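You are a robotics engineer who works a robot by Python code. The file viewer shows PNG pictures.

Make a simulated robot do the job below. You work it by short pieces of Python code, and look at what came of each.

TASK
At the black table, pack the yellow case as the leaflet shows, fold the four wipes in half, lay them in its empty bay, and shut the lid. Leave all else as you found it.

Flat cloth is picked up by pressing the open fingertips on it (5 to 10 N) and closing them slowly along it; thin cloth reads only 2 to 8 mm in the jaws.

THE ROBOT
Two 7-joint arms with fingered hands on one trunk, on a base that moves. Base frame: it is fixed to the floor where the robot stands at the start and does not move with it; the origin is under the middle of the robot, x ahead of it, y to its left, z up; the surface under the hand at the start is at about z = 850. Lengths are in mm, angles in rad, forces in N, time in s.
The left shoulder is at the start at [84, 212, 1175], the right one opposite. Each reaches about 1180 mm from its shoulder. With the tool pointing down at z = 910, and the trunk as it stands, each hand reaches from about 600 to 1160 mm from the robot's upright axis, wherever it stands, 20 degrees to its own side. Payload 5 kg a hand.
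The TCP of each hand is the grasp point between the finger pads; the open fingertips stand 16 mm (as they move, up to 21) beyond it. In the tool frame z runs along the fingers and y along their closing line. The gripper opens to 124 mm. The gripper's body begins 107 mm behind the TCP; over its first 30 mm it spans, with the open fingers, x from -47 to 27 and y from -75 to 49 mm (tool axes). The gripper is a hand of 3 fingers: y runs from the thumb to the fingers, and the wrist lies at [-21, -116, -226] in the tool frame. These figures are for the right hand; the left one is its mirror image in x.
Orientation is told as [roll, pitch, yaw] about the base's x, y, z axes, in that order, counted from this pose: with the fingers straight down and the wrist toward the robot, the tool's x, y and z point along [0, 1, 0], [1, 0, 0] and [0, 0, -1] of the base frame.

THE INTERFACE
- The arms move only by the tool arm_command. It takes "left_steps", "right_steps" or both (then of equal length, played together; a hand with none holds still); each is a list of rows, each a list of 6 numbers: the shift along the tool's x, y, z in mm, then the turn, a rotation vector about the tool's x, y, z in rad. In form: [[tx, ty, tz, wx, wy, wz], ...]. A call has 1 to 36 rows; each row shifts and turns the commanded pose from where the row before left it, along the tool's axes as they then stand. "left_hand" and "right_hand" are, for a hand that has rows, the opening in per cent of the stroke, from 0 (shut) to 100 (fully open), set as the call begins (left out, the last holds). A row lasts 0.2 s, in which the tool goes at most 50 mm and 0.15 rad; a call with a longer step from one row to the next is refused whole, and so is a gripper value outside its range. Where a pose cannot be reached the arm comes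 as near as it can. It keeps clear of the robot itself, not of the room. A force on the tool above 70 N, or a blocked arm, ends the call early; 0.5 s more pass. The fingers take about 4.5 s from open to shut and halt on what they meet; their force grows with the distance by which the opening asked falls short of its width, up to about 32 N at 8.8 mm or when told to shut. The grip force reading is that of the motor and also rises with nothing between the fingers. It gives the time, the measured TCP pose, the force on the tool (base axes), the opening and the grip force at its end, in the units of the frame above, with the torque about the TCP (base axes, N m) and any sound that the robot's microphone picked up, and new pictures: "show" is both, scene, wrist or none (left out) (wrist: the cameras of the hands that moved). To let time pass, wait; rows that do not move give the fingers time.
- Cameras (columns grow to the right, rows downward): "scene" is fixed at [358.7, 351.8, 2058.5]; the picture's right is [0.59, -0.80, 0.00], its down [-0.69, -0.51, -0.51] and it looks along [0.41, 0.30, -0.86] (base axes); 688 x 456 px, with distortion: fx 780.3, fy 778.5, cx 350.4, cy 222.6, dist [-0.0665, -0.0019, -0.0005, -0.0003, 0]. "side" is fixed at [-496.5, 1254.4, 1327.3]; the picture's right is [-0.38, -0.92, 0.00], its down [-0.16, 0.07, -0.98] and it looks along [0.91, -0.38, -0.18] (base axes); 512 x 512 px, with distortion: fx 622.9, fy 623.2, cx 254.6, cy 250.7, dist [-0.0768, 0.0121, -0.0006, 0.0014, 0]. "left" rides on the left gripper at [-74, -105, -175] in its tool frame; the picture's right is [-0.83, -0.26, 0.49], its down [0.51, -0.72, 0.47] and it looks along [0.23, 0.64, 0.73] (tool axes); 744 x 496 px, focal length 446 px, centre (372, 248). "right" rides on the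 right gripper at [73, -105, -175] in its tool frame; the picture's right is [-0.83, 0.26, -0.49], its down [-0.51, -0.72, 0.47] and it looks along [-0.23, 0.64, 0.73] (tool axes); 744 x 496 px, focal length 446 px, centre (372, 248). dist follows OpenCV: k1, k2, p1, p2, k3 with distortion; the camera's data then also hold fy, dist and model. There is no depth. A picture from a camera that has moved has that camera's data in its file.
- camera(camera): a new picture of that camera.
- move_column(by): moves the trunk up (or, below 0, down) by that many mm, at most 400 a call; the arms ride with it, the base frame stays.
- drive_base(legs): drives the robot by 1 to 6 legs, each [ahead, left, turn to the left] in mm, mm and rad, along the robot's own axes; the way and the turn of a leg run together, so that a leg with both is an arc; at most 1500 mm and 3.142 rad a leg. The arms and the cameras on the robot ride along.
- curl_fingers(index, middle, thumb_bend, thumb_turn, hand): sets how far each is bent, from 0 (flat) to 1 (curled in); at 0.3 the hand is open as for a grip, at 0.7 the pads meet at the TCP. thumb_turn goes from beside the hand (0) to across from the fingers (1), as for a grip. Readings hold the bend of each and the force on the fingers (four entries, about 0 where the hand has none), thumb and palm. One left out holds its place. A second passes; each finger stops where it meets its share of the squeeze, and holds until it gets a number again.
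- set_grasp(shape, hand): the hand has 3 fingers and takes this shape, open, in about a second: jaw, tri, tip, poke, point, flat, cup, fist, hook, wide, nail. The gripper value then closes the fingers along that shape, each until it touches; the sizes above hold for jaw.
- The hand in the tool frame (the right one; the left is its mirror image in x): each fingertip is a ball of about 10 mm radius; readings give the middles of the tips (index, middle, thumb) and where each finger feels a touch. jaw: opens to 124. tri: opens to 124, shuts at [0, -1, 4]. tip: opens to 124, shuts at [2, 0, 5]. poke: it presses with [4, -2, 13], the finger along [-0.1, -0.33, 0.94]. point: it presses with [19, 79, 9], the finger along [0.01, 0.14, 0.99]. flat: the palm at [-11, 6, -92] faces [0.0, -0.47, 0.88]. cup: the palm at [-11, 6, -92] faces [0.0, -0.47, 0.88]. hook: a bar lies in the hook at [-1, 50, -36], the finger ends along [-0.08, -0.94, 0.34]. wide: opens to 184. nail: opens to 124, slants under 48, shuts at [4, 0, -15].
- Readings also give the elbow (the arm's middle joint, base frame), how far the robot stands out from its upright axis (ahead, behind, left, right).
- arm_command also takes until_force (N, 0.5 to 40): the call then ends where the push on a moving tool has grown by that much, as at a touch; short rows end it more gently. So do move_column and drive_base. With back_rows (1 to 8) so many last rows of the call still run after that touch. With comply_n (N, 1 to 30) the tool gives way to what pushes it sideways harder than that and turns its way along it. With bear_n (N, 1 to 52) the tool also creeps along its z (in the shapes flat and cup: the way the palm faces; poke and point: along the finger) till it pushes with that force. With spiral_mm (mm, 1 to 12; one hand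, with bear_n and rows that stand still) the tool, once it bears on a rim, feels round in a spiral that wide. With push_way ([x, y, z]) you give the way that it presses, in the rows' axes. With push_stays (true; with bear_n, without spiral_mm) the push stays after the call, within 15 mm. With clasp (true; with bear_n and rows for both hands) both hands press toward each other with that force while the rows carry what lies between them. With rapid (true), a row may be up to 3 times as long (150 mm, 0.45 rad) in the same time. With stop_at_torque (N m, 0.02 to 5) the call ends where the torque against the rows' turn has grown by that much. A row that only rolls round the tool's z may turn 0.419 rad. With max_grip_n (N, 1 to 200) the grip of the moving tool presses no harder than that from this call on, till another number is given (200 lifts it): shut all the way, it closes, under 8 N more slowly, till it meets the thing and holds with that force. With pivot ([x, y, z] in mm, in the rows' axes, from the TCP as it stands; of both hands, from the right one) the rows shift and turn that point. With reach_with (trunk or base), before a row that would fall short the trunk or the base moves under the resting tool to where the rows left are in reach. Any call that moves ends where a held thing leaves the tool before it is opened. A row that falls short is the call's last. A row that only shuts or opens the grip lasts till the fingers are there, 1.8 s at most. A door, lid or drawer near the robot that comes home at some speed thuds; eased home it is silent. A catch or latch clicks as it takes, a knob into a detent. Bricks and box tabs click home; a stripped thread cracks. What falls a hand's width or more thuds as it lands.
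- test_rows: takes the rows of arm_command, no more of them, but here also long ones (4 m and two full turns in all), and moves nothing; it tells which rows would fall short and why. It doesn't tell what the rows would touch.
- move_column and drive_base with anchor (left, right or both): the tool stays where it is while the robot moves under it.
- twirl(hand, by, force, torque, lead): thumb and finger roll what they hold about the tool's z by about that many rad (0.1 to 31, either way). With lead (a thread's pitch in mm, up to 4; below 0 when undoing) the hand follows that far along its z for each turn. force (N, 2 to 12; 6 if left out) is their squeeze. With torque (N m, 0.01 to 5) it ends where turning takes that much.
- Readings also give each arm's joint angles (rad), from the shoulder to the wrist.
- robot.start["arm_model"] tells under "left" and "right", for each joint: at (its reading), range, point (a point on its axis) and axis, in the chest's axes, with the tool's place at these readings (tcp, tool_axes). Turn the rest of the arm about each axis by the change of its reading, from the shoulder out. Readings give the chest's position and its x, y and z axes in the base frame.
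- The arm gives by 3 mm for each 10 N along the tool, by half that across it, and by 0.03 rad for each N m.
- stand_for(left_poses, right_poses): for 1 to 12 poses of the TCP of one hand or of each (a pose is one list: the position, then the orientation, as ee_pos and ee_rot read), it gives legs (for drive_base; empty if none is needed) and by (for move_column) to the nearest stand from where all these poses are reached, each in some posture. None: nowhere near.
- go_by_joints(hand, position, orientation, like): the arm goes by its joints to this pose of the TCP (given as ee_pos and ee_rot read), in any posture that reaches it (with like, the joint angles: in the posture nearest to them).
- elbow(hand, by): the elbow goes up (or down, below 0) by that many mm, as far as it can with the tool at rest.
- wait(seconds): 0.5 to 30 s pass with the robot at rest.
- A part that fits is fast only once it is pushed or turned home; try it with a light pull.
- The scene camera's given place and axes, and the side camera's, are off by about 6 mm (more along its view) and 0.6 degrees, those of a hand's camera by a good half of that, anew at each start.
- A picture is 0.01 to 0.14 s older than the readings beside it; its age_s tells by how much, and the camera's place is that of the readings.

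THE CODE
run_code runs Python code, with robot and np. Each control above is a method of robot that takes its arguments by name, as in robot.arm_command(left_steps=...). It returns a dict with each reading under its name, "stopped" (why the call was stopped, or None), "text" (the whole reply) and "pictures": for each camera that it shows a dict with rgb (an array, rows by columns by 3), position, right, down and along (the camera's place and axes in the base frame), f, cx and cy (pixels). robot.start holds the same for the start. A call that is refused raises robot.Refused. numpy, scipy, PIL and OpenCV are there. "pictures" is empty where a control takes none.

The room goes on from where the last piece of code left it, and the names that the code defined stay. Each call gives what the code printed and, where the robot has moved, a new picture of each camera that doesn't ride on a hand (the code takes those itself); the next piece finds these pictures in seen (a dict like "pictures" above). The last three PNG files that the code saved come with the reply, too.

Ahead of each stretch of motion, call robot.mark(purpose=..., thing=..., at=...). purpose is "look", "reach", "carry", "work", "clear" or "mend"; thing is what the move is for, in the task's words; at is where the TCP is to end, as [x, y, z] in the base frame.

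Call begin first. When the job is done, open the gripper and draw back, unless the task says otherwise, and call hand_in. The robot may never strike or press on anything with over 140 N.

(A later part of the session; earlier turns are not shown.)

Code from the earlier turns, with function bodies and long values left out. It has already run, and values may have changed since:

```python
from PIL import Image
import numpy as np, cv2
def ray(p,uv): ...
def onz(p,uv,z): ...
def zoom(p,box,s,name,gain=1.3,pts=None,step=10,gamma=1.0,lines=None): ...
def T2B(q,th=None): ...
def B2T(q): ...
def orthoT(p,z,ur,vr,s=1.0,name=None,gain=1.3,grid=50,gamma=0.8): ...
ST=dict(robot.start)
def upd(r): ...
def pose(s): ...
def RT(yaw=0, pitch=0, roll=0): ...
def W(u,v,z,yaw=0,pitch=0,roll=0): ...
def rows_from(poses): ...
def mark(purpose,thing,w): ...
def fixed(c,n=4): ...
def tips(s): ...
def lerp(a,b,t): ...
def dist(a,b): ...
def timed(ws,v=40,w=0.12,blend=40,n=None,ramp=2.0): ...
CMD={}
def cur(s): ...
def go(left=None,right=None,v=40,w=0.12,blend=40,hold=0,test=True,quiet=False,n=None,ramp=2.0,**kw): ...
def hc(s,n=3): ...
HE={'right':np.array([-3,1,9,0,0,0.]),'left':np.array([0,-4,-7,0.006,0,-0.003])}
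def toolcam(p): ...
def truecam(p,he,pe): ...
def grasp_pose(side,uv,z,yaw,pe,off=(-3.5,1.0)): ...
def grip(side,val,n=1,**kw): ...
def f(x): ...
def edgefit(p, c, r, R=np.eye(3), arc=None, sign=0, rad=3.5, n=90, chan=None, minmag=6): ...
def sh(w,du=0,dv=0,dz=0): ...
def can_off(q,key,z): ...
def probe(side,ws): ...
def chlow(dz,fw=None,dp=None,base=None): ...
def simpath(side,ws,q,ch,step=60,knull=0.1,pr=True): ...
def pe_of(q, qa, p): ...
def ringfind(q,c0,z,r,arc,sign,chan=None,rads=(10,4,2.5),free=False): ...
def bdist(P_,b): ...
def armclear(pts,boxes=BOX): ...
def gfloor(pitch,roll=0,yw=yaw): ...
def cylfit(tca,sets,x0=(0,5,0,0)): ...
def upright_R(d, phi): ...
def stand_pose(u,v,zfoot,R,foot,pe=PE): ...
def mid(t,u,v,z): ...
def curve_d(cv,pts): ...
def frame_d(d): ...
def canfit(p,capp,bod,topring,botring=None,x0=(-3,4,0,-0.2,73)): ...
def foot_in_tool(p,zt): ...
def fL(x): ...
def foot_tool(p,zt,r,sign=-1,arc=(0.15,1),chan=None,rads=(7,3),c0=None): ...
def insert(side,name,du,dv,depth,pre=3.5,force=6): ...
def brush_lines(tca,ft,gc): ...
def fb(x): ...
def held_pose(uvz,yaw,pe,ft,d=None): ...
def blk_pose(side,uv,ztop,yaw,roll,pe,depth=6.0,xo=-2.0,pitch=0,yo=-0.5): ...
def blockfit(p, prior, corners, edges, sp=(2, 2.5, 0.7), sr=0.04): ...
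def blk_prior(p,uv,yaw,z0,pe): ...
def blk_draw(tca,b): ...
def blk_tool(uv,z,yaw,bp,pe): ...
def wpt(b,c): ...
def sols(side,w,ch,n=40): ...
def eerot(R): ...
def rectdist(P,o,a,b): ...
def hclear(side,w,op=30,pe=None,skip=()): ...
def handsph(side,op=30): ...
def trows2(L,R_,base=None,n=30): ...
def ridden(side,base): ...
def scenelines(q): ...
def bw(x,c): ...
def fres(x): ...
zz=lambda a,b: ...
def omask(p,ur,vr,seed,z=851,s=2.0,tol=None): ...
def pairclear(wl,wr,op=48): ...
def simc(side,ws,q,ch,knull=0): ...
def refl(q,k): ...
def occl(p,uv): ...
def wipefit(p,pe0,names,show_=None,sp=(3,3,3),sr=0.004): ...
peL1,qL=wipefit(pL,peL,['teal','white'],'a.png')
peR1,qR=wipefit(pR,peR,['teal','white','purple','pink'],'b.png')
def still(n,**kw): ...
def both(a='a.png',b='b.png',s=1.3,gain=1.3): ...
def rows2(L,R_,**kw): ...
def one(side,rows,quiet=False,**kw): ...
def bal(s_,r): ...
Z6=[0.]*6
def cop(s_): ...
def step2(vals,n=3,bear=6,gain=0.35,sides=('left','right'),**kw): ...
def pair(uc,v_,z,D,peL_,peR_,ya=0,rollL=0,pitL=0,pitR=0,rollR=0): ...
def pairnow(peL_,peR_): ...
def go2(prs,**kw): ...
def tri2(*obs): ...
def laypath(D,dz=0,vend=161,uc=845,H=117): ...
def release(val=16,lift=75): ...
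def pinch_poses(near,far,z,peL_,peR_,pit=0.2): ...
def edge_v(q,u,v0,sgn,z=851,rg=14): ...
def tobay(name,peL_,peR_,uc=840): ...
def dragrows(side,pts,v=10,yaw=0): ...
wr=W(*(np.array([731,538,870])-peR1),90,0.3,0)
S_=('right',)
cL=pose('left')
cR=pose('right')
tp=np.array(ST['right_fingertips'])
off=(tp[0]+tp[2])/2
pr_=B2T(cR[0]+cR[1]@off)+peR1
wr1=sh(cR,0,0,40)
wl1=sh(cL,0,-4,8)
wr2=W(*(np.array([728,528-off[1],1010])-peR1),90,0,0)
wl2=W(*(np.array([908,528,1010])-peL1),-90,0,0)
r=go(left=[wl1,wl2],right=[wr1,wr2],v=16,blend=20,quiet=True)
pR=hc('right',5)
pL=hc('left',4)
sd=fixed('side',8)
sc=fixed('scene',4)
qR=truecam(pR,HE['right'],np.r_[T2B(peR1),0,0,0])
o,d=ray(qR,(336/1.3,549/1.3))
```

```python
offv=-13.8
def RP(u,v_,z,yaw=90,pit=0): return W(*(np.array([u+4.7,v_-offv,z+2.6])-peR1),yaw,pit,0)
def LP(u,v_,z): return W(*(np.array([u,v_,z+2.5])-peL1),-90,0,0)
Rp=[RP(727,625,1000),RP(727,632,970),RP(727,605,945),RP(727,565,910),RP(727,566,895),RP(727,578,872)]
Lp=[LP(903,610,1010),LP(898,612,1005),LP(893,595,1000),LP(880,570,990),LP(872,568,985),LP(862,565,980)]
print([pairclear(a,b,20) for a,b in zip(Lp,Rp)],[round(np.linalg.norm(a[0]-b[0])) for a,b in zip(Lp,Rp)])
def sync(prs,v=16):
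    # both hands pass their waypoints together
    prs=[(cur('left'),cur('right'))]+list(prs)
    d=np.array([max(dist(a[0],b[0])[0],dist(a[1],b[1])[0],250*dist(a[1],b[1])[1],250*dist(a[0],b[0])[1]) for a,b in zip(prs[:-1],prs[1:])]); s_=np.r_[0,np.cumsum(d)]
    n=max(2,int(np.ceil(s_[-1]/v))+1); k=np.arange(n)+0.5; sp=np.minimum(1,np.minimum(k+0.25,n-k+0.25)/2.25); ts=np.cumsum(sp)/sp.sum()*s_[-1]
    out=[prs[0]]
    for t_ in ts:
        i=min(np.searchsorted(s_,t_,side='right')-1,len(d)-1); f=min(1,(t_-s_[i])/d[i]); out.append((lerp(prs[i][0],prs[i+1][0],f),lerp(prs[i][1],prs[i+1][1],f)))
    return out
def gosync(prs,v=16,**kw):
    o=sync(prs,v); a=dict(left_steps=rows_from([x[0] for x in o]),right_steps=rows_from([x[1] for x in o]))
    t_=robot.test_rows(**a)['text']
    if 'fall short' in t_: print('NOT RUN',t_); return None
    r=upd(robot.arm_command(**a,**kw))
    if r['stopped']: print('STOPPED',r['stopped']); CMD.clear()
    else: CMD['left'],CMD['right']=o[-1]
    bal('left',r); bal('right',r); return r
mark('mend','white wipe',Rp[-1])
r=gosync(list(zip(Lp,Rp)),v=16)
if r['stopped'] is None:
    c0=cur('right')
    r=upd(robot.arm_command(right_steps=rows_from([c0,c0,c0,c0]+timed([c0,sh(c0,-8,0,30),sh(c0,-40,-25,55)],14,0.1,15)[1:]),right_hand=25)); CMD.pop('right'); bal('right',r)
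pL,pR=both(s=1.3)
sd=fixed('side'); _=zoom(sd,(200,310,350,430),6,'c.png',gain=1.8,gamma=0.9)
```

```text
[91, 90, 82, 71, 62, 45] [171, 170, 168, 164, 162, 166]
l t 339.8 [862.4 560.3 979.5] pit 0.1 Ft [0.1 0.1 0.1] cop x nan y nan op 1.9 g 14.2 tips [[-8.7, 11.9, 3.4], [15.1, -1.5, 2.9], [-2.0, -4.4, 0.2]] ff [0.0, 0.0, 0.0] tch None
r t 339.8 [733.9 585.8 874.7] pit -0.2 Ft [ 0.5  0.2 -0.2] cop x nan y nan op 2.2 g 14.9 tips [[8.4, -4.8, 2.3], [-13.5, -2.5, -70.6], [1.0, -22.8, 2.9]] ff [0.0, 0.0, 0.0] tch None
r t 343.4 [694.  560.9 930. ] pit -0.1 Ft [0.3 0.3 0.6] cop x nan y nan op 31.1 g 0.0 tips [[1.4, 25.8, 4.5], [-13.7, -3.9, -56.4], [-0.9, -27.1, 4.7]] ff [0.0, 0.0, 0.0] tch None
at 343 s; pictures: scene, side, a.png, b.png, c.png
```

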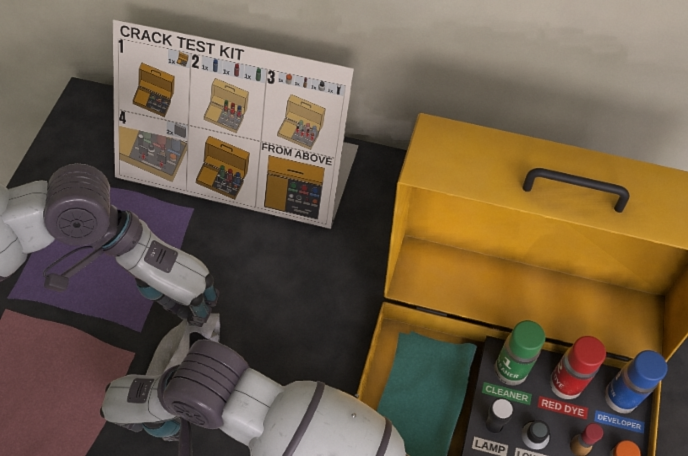

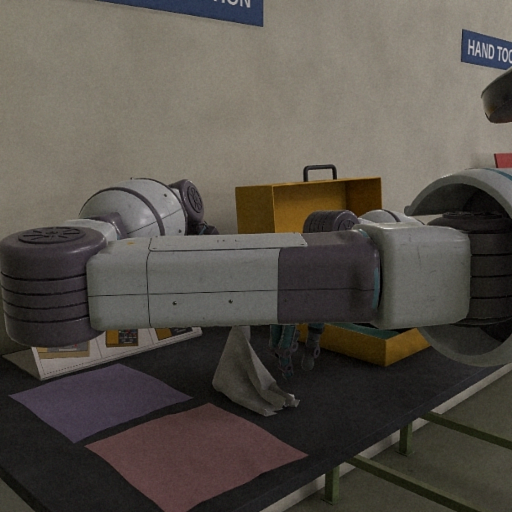

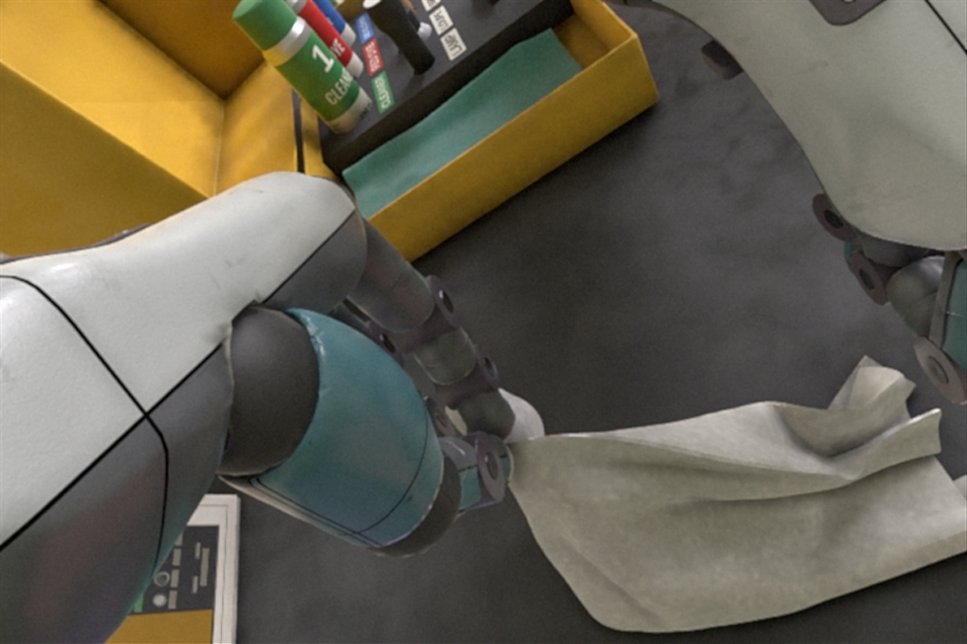

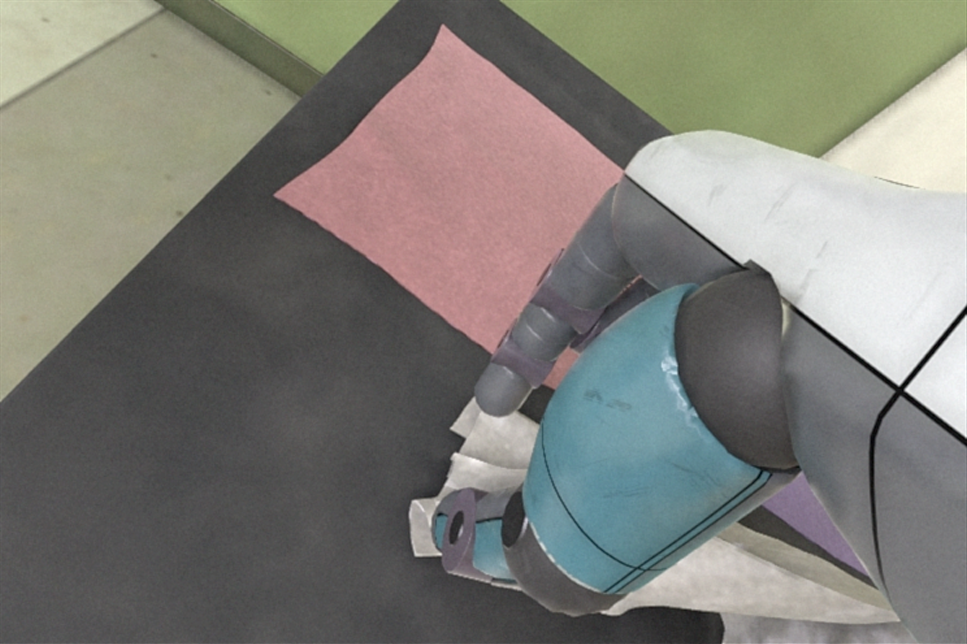

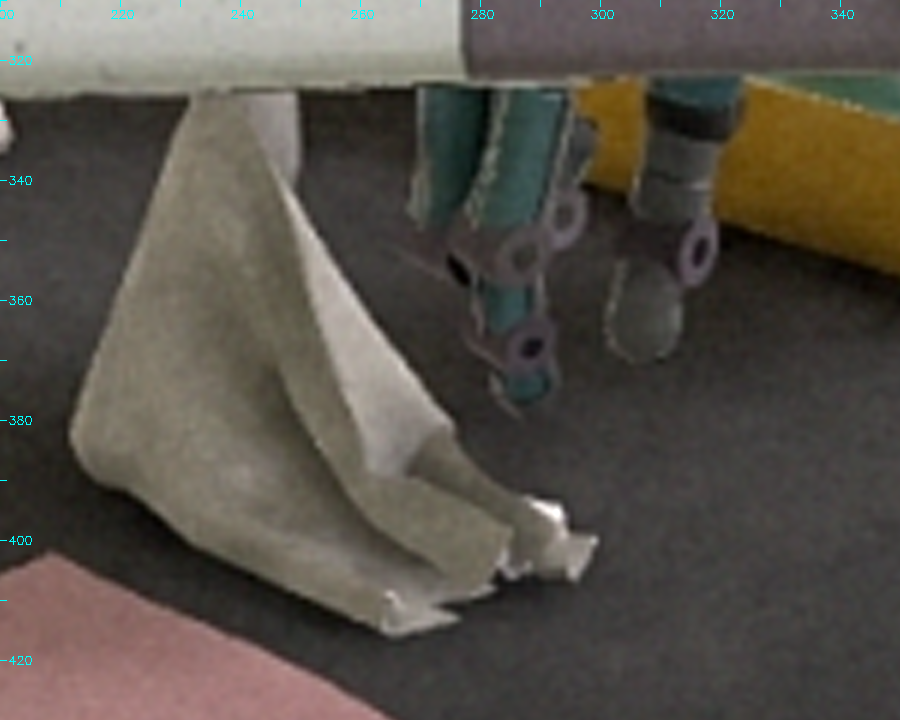

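```python
pR=hc('right',5); pL=hc('left',5); sd=fixed('side',8); sc=fixed('scene',4)
qL=truecam(pL,HE['left'],np.r_[T2B(peL1),0,0,0]); qR=truecam(pR,HE['right'],np.r_[T2B(peR1),0,0,0])
_=zoom(pR,(290,290,450,450),5.5,'a.png',gain=1.15,gamma=1.2)
_=zoom(pL,(600,250,744,410),6,'b.png',gain=1.5,gamma=1.1)
_=zoom(sd,(250,378,310,420),16,'c.png',gain=2.0,gamma=0.9)
for nm,q_,uv in [('R1',qR,(416/1.3,556/1.3)),('R2',qR,(409/1.3,513/1.3)),('L1',qL,(866/1.3,355/1.3)),('L2',qL,(915/1.3,385/1.3)),('left corner',qR,(450/1.3,429/1.3))]:
    print(nm,[B2T(onz(q_,uv,z)).round(1) for z in (852,862,872)])
```

```text
R1 [array([704.9, 547.2, 852. ]), array([701.5, 544. , 862. ]), array([698. , 540.8, 872. ])]
R2 [array([695.2, 562.6, 852. ]), array([692.1, 558.7, 862. ]), array([689.1, 554.9, 872. ])]
L1 [array([702.6, 547.9, 852. ]), array([705.3, 551.9, 862. ]), array([708., 556., 872.])]
L2 [array([695.6, 571.1, 852. ]), array([698.5, 574.4, 862. ]), array([701.4, 577.6, 872. ])]
left corner [array([699.9, 609.7, 852. ]), array([696.7, 603.9, 862. ]), array([693.4, 598.1, 872. ])]
at 343 s; pictures: a.png, b.png, c.png
```

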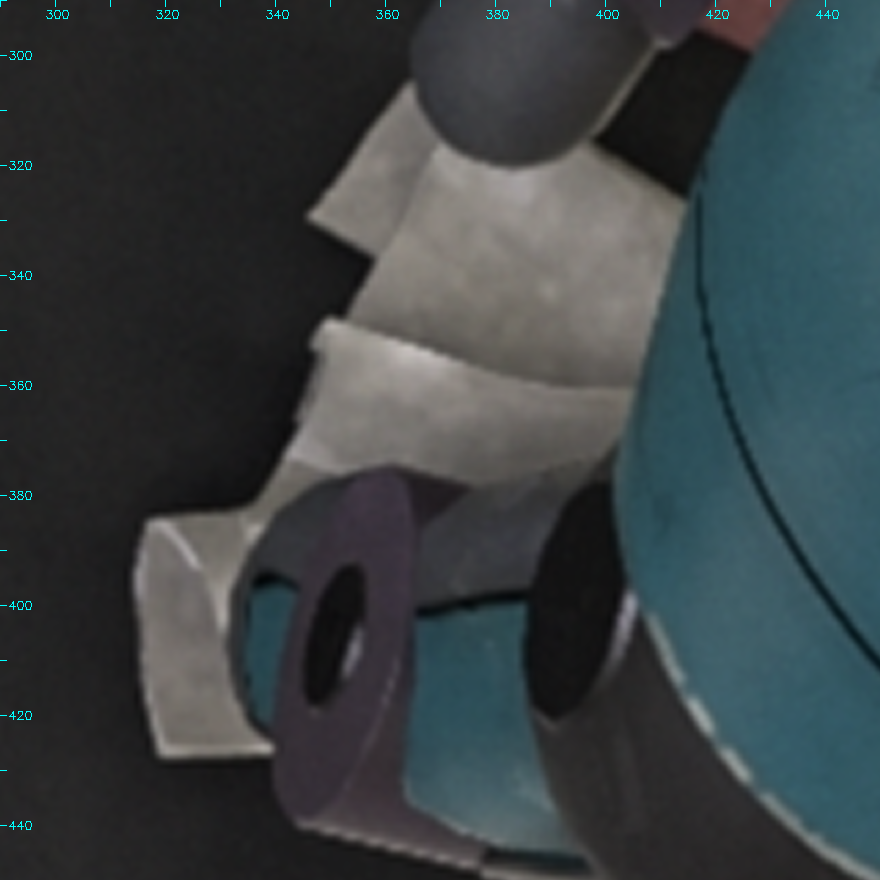

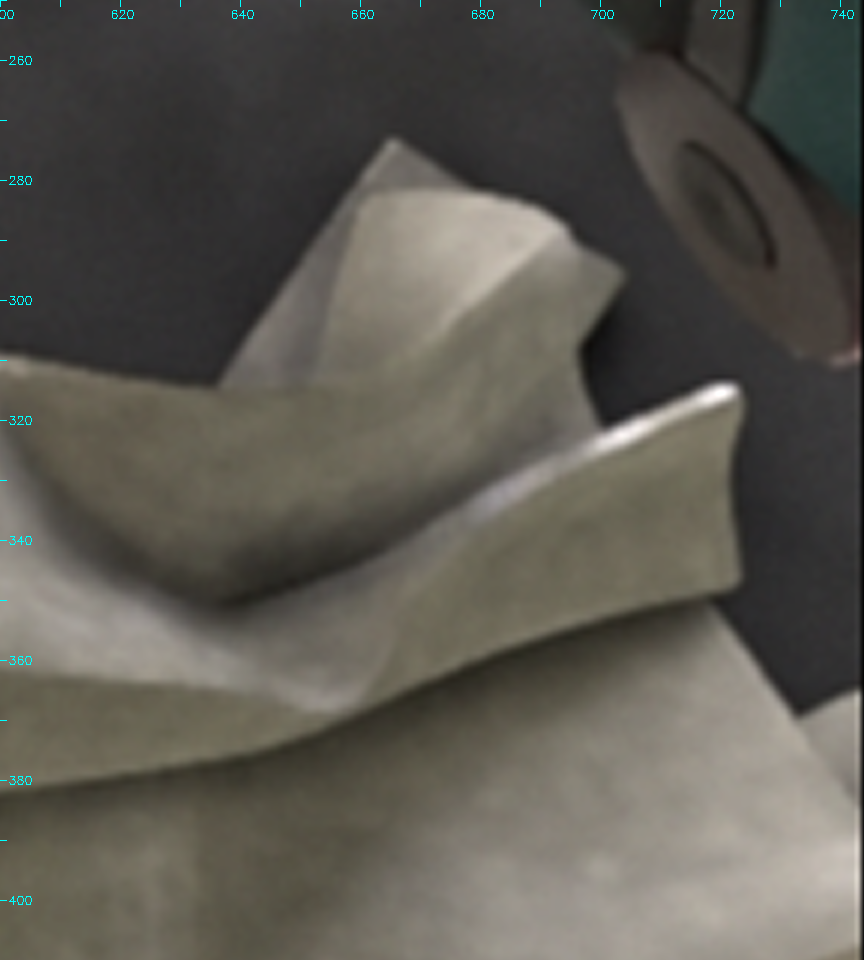

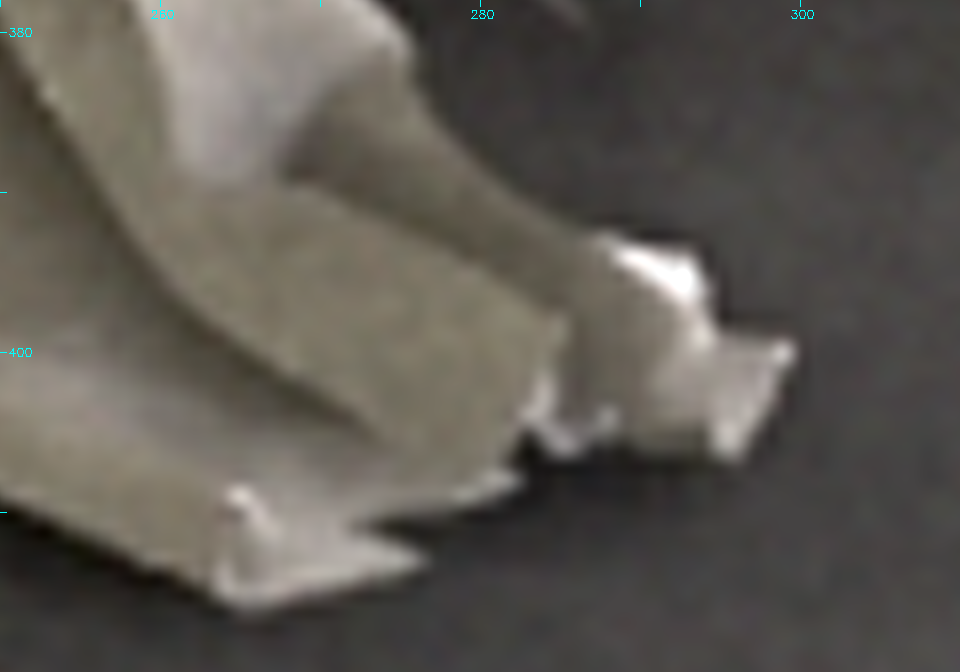

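```python
Rr=RT(50,-10,0); tl=np.array(ST['right_fingertips'][0])
def IDX(u,v_,z): return (T2B(np.array([u,v_,z])-peR1)-Rr@tl,Rr)
wlm=LP(858,510,960)
w1=IDX(698,542,880); w2=IDX(707,551,865)
print(pairclear(wlm,w2,30),pairclear(wlm,IDX(692,361,862),30),hclear('right',IDX(692,361,862),30,peR1))
mark('mend','white wipe',w2)
r=go(right=[sh(w1,-3,0,15),w1,w2],v=14,blend=6,quiet=True)
r=one('right',[Z6]*4,bear_n=4); print(B2T(tips('right')[0])+peR1)
r=go(left=[wlm],v=20,quiet=True)
r=one('right',dragrows('right',[(-8,-40),(-12,-100)],v=12),bear_n=4); print(B2T(tips('right')[0])+peR1)
pL,pR=both(s=1.3)
sd=fixed('side'); _=zoom(sd,(220,310,370,430),6,'c.png',gain=1.8,gamma=0.9)
```

```text
88 128 [(24, 'wallL', 14), (25, 'wallF', 14), (183, 'foam', 14)]
  > right joints allow a turn about the tool's z of: [2.443, -1.396]
r t 347.0 [694.3 525.1 872.2] pit -9.8 Ft [ 0.5  0.4 -3.4] cop x -10 y 42 op 31.4 g 0.0 tips [[1.4, 25.8, 4.5], [-13.7, -3.9, -56.4], [-0.9, -27.1, 4.7]] ff [3.3, 0.0, 0.0] tch [[5.1, 27.3, 17.2], None, None]
[706.55 551.06 861.7 ]
  > right_touch: [[5.2, 27.5, 17.2], -, -]
  > left joints allow a turn about the tool's z of: [2.793, -2.967]
r t 351.0 [681.8 425.1 873.2] pit -9.7 Ft [ 1.1  1.  -1.8] cop x -18 y 48 op 30.3 g 0.0 tips [[0.9, 25.5, 6.1], [-13.7, -3.9, -56.4], [-0.9, -27.1, 4.7]] ff [0.4, 0.1, 0.1] tch [[5.0, 28.9, 17.2], None, None]
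[694.02 450.38 861.23]
at 351 s; pictures: scene, side, a.png, b.png, c.png
```

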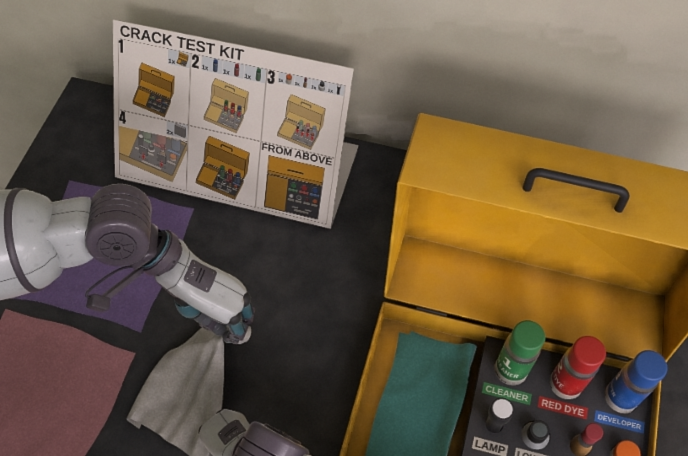

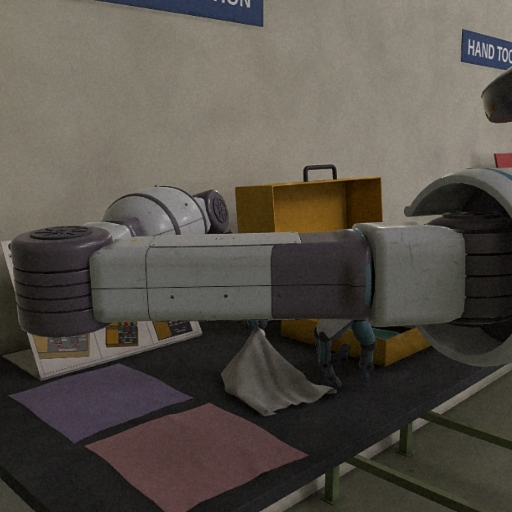

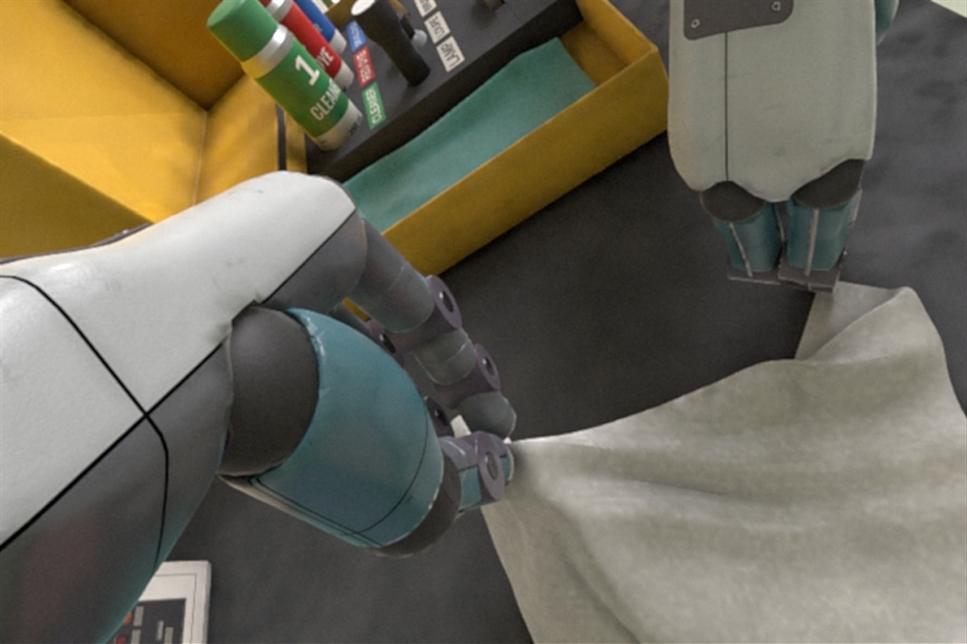

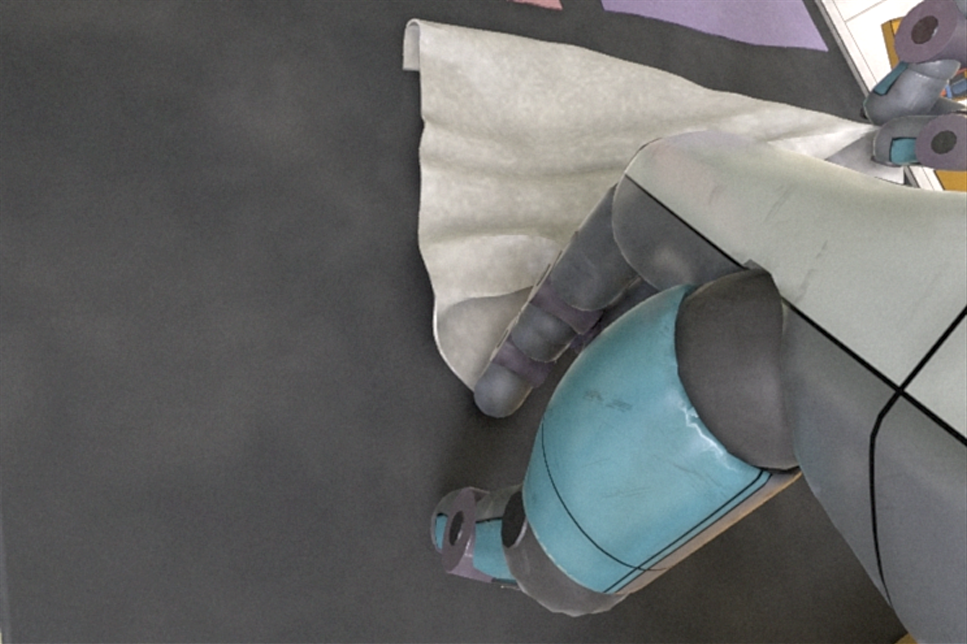

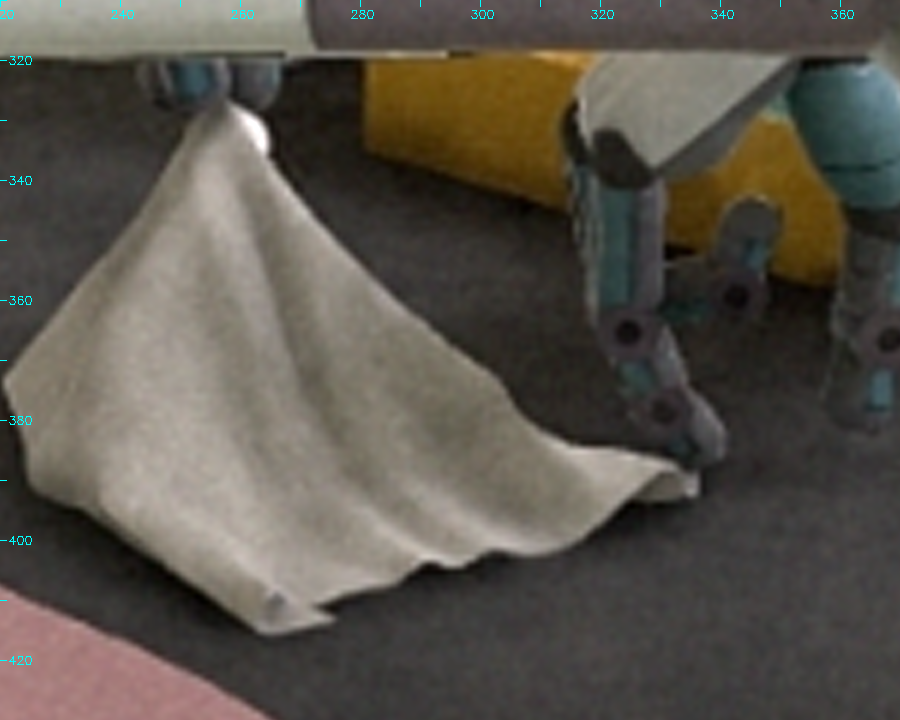

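```python
r=one('right',[Z6]+dragrows('right',[(0,-88)],v=11),bear_n=5); print(B2T(tips('right')[0])+peR1)
pL,pR=both(s=1.3)
sd=fixed('side'); _=zoom(sd,(220,310,390,430),6,'c.png',gain=1.8,gamma=0.9)
```

```text
r t 353.7 [681.5 337.7 872.4] pit -9.7 Ft [ 2.8  1.2 -4.5] cop x -4 y 24 op 30.7 g 0.0 tips [[0.9, 24.8, 5.5], [-13.7, -3.9, -56.4], [-0.9, -27.1, 4.7]] ff [4.9, 0.1, 0.0] tch [[5.1, 27.1, 17.0], None, None]
[693.3  362.58 861.14]
at 354 s; pictures: scene, side, a.png, b.png, c.png
```

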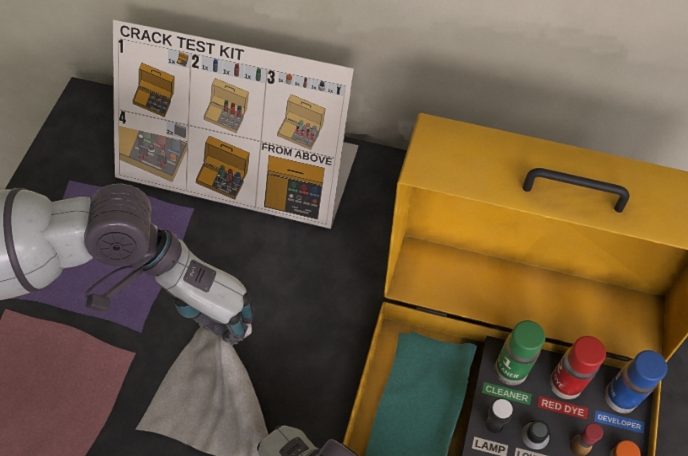

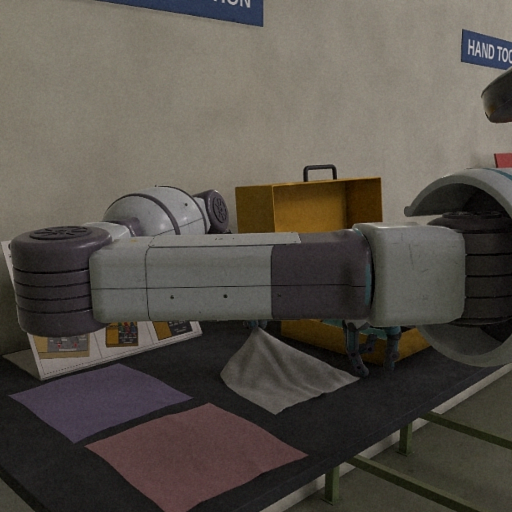

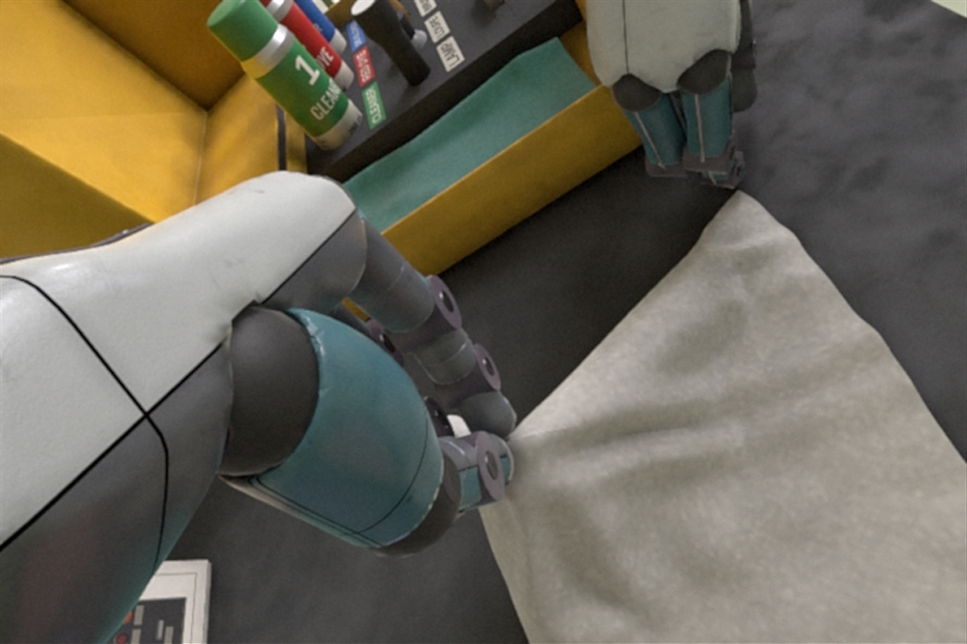

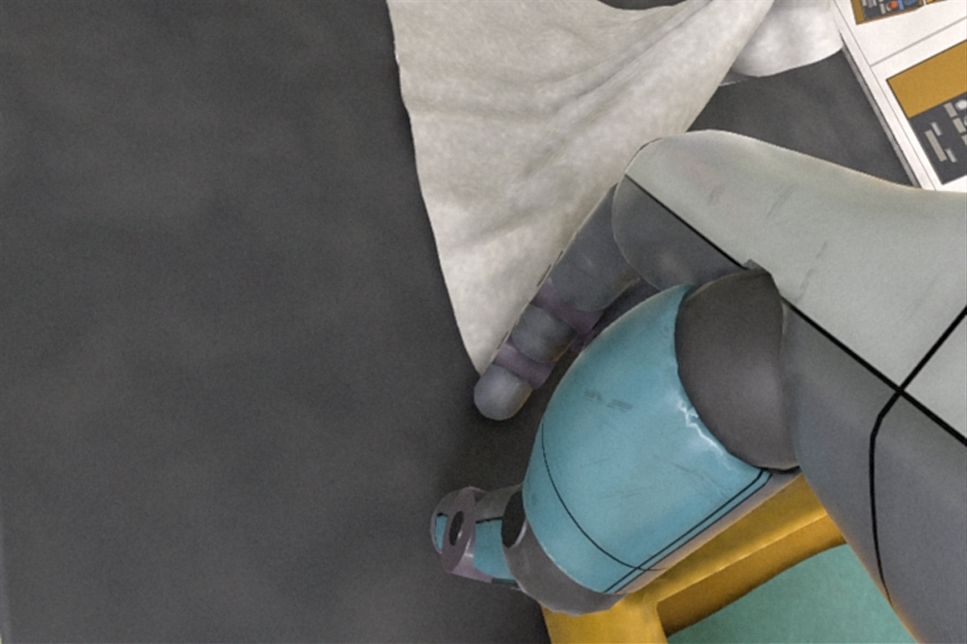

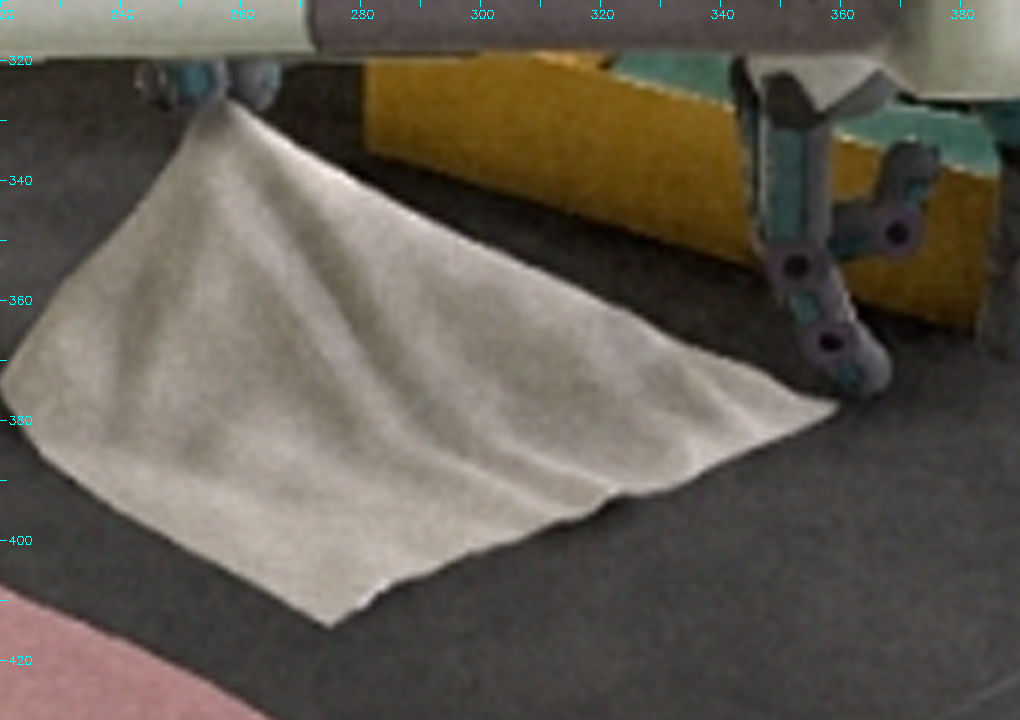

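```python
cl=B2T(onz(sd,(275.1,414.3),852)); cr=B2T(onz(sd,(359.5,377.6),852)); print(cl,cr,np.linalg.norm(cl-cr))
qL=truecam(pL,HE['left'],np.r_[T2B(peL1),0,0,0]); print(B2T(onz(qL,(738/1.3,191/1.3),852)))
mid=(cl+cr)/2
c0=cur('right')
wr=W(*(np.array([mid[0]+30,mid[1]-2,893])-peR1),90,0.2,0); wlm=LP(884,mid[1]+4,915)
mark('mend','white wipe',wr)
r=go(right=[sh(c0,0,3,20),sh(c0,10,60,50),wr],left=[wlm],v=24,blend=15,right_hand=47,quiet=True); bal('right',r); bal('left',r)
pL=hc('left',3); pR=hc('right',3)
qL=truecam(pL,HE['left'],np.r_[T2B(peL1),0,0,0]); qR=truecam(pR,HE['right'],np.r_[T2B(peR1),0,0,0])
a=orthoT(qL,852,(650,960),(350,650),2.2,None,grid=25); b=orthoT(qR,852,(650,960),(350,650),2.2,None,grid=25)
Image.fromarray(np.hstack([b,a])).save('a.png')
sd=fixed('side'); _=zoom(sd,(220,310,390,430),6,'c.png',gain=1.8,gamma=0.9)
```

```text
[695.71 618.42 852.  ] [691.   378.58 852.  ] 239.8901596827384
[694.18 376.61 852.  ]
  > left joints allow a turn about the tool's z of: [2.793, -1.396]
  > right joints allow a turn about the tool's z of: [2.967, -1.92]
r t 356.7 [726.3 489.2 891.6] pit 0.1 Ft [0.5 0.2 0.6] cop x nan y nan op 57.4 g 0.0 tips [[-0.1, 38.7, 4.9], [-13.7, -3.9, -56.4], [0.2, -40.2, 4.4]] ff [0.0, 0.0, 0.1] tch None
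l t 356.7 [883.5 497.5 914.3] pit 0.1 Ft [ 0.1 -0.2 -0.2] cop x nan y nan op 1.9 g 14.4 tips [[-8.7, 11.9, 3.4], [15.1, -1.5, 2.9], [-2.0, -4.4, 0.2]] ff [0.0, 0.0, 0.0] tch None
at 357 s; pictures: scene, side, a.png, c.png
```

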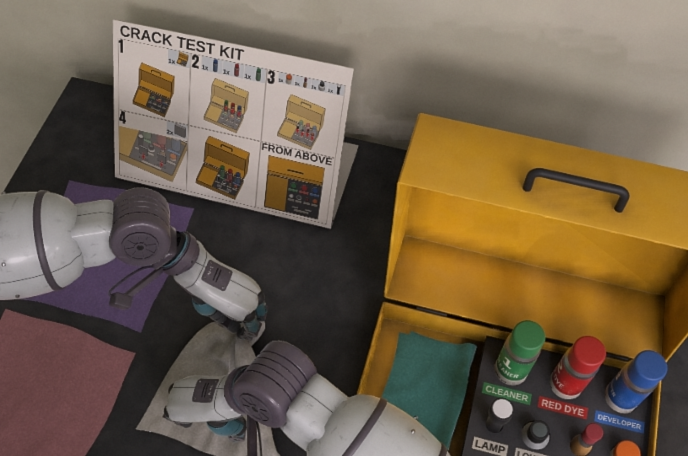

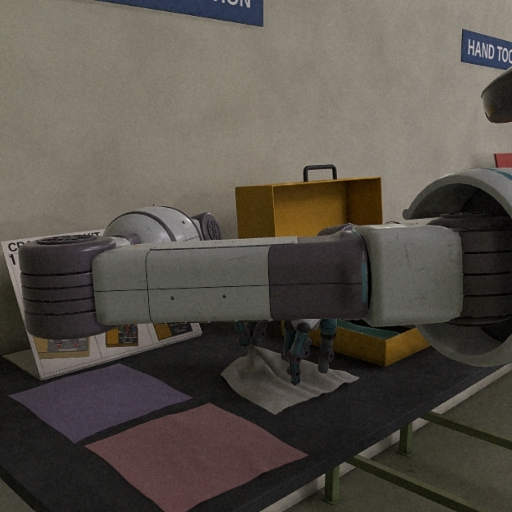

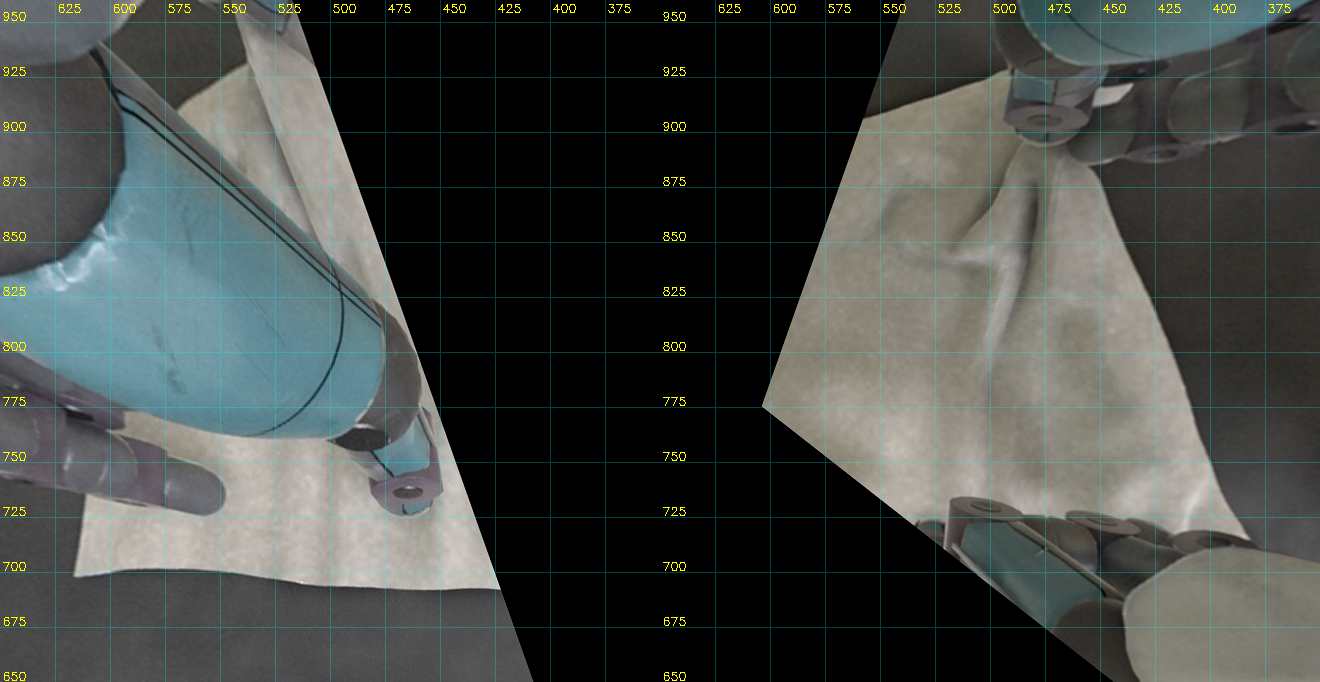

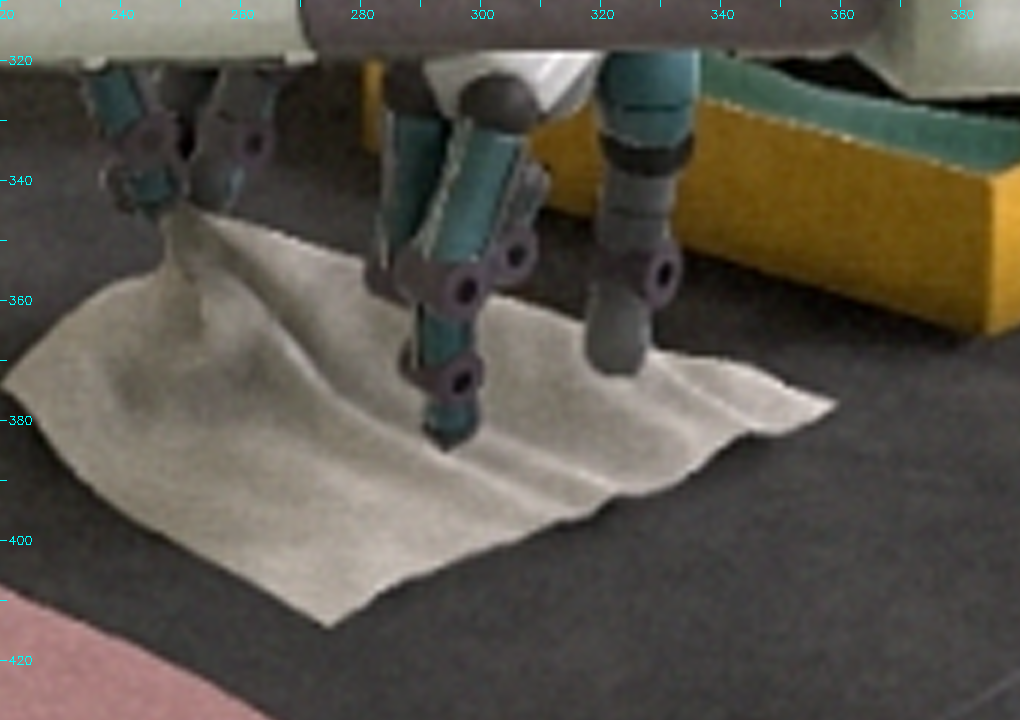

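```python
wr=W(*(np.array([728,493,869.5])-peR1),90,0.1,0)
mark('mend','white wipe',wr)
r=go(right=[wr],v=12,quiet=True)
r=step2(None,4,bear=6,sides=S_)
for i in range(2):
    if abs(cop('right'))>16: r=step2(None,2,bear=6,sides=S_)
r=step2(0,5,bear=6,gain=0.2,max_grip_n=7,sides=S_)
pL,pR=both(s=1.3)
```

```text
> right joints allow a turn about the tool's z of: [2.967, -1.92]
r t 359.2 [730.9 486.  867.4] pit 0.1 Ft [-0.1  0.2 -6.4] cop x 1 y 2 op 57.7 g 0.1 tips [[-0.1, 38.7, 4.9], [-13.7, -3.9, -56.4], [-0.9, -40.3, 2.8]] ff [3.1, 0.0, 0.0] tch [[2.7, 41.8, 15.8], None, None]
r t 363.5 [731.1 485.2 866.7] pit -0.3 Ft [ 0.5 -4.  -6.7] cop x -3 y -30 op 3.3 g 6.6 tips [[6.4, -7.2, 1.0], [-13.0, -3.7, -71.3], [0.1, -23.6, 3.7]] ff [0.0, 0.1, 6.3] tch [None, None, [5.2, -27.4, 14.7]]
at 364 s; pictures: scene, side, a.png, b.png
```

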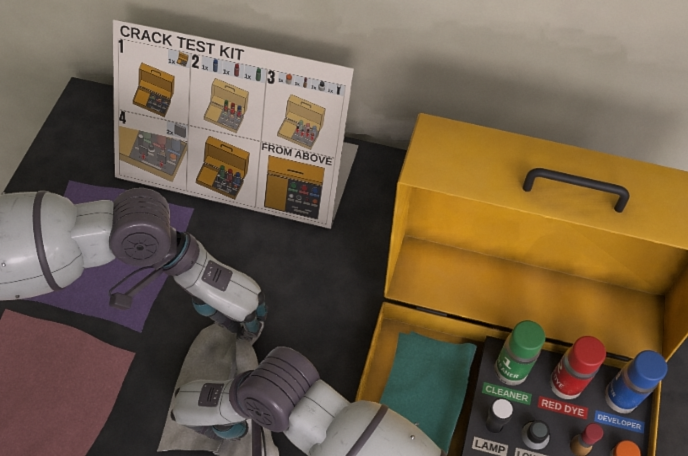

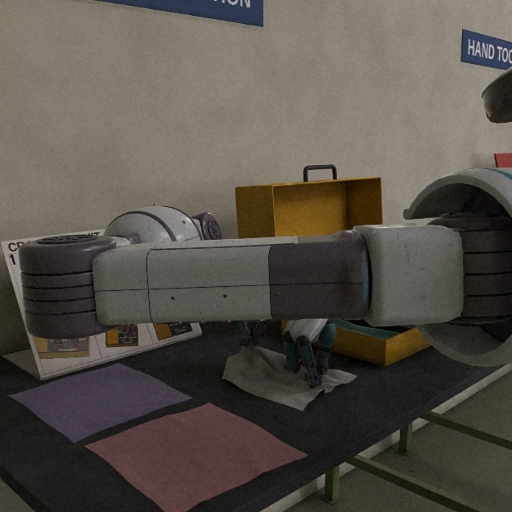

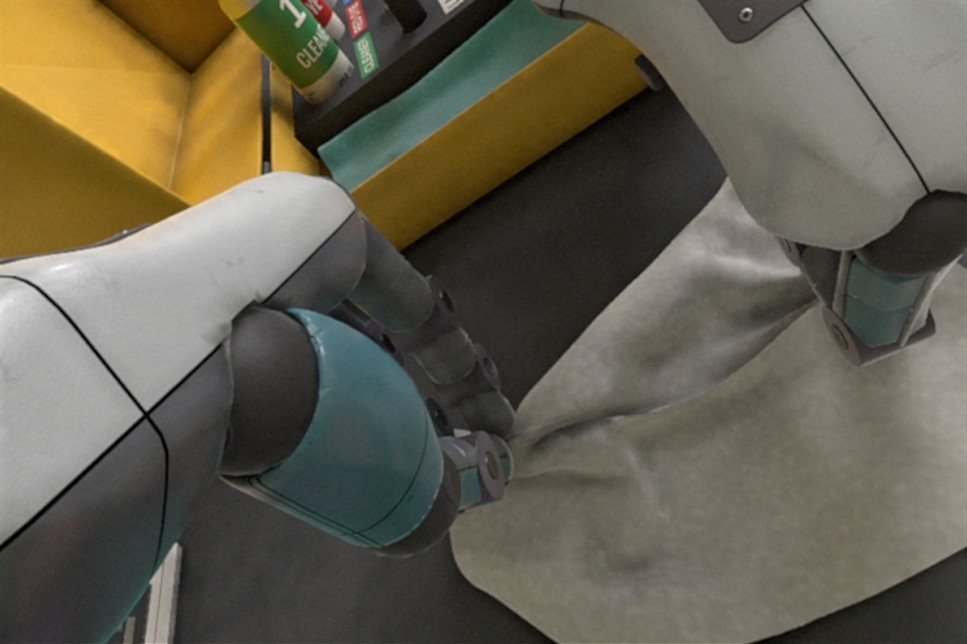

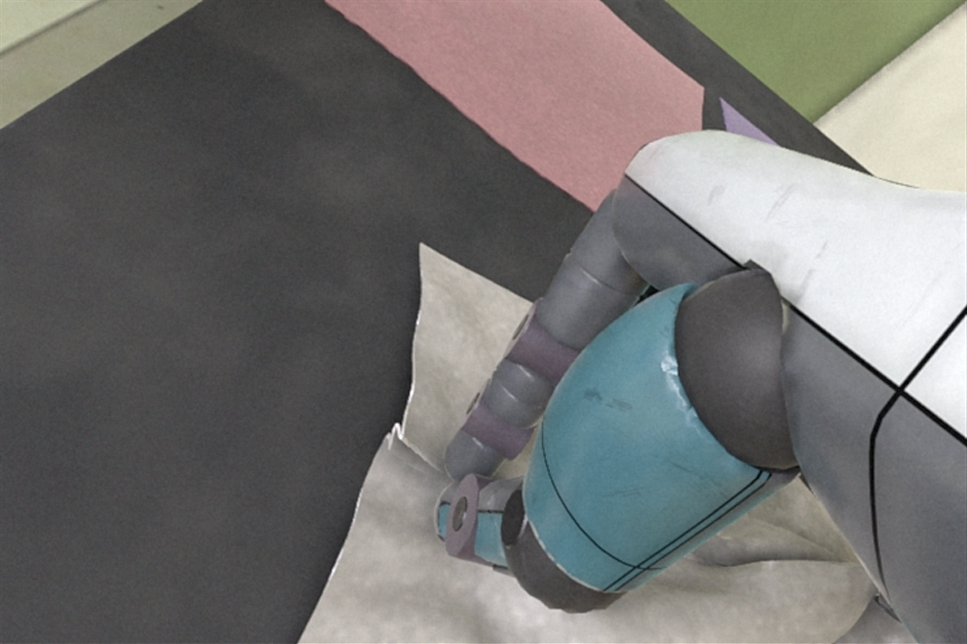

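```python
r=one('right',[Z6]*3,bear_n=2,right_hand=0,max_grip_n=15)
cL=pose('left'); cR=pose('right')
tp=np.array(ST['right_fingertips']); off=(tp[0]+tp[2])/2; print('pinch offset',off); offv=off[1]
pr_=B2T(cR[0]+cR[1]@off)+peR1; print(pr_)
mark('mend','white wipe',RP(730,470,1005))
r=gosync([(LP(888,490,922),RP(pr_[0],pr_[1],905)),(LP(895,480,960),RP(724,476,958)),(LP(900,470,1005),RP(724,470,1005))],v=16)
pL,pR=both(s=1.3)
sd=fixed('side'); _=zoom(sd,(210,290,360,410),6,'c.png',gain=1.8,gamma=0.9)
```

```text
r t 364.9 [730.4 486.4 866.5] pit -0.0 Ft [ 1.4  0.1 -1.3] cop x -27 y -55 op 1.1 g 15.3 tips [[5.6, -5.7, 1.0], [-13.0, -3.7, -71.3], [-0.8, -19.0, 2.6]] ff [0.1, 0.0, 0.1] tch None
pinch offset [  2.4  -12.35   1.8 ]
[725.26 480.33 863.02]
STOPPED stopped in row 4 (right hand): the held thing left the tool; the commanded pose is now the measured one
l t 366.0 [888.4 484.  925.1] pit 0.1 Ft [-0.1  0.2  0.3] cop x nan y nan op 1.9 g 14.0 tips [[-8.7, 11.9, 3.4], [15.1, -1.5, 2.9], [-2.0, -4.4, 0.2]] ff [0.0, 0.0, 0.0] tch None
r t 366.0 [732.8 485.9 912.5] pit 0.1 Ft [0.5 0.1 0.5] cop x nan y nan op 4.4 g 15.1 tips [[4.9, -5.0, 1.6], [-13.0, -3.7, -71.3], [-2.3, -18.6, 1.7]] ff [0.1, 0.0, 0.1] tch None
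at 366 s; pictures: scene, side, a.png, b.png, c.png
```

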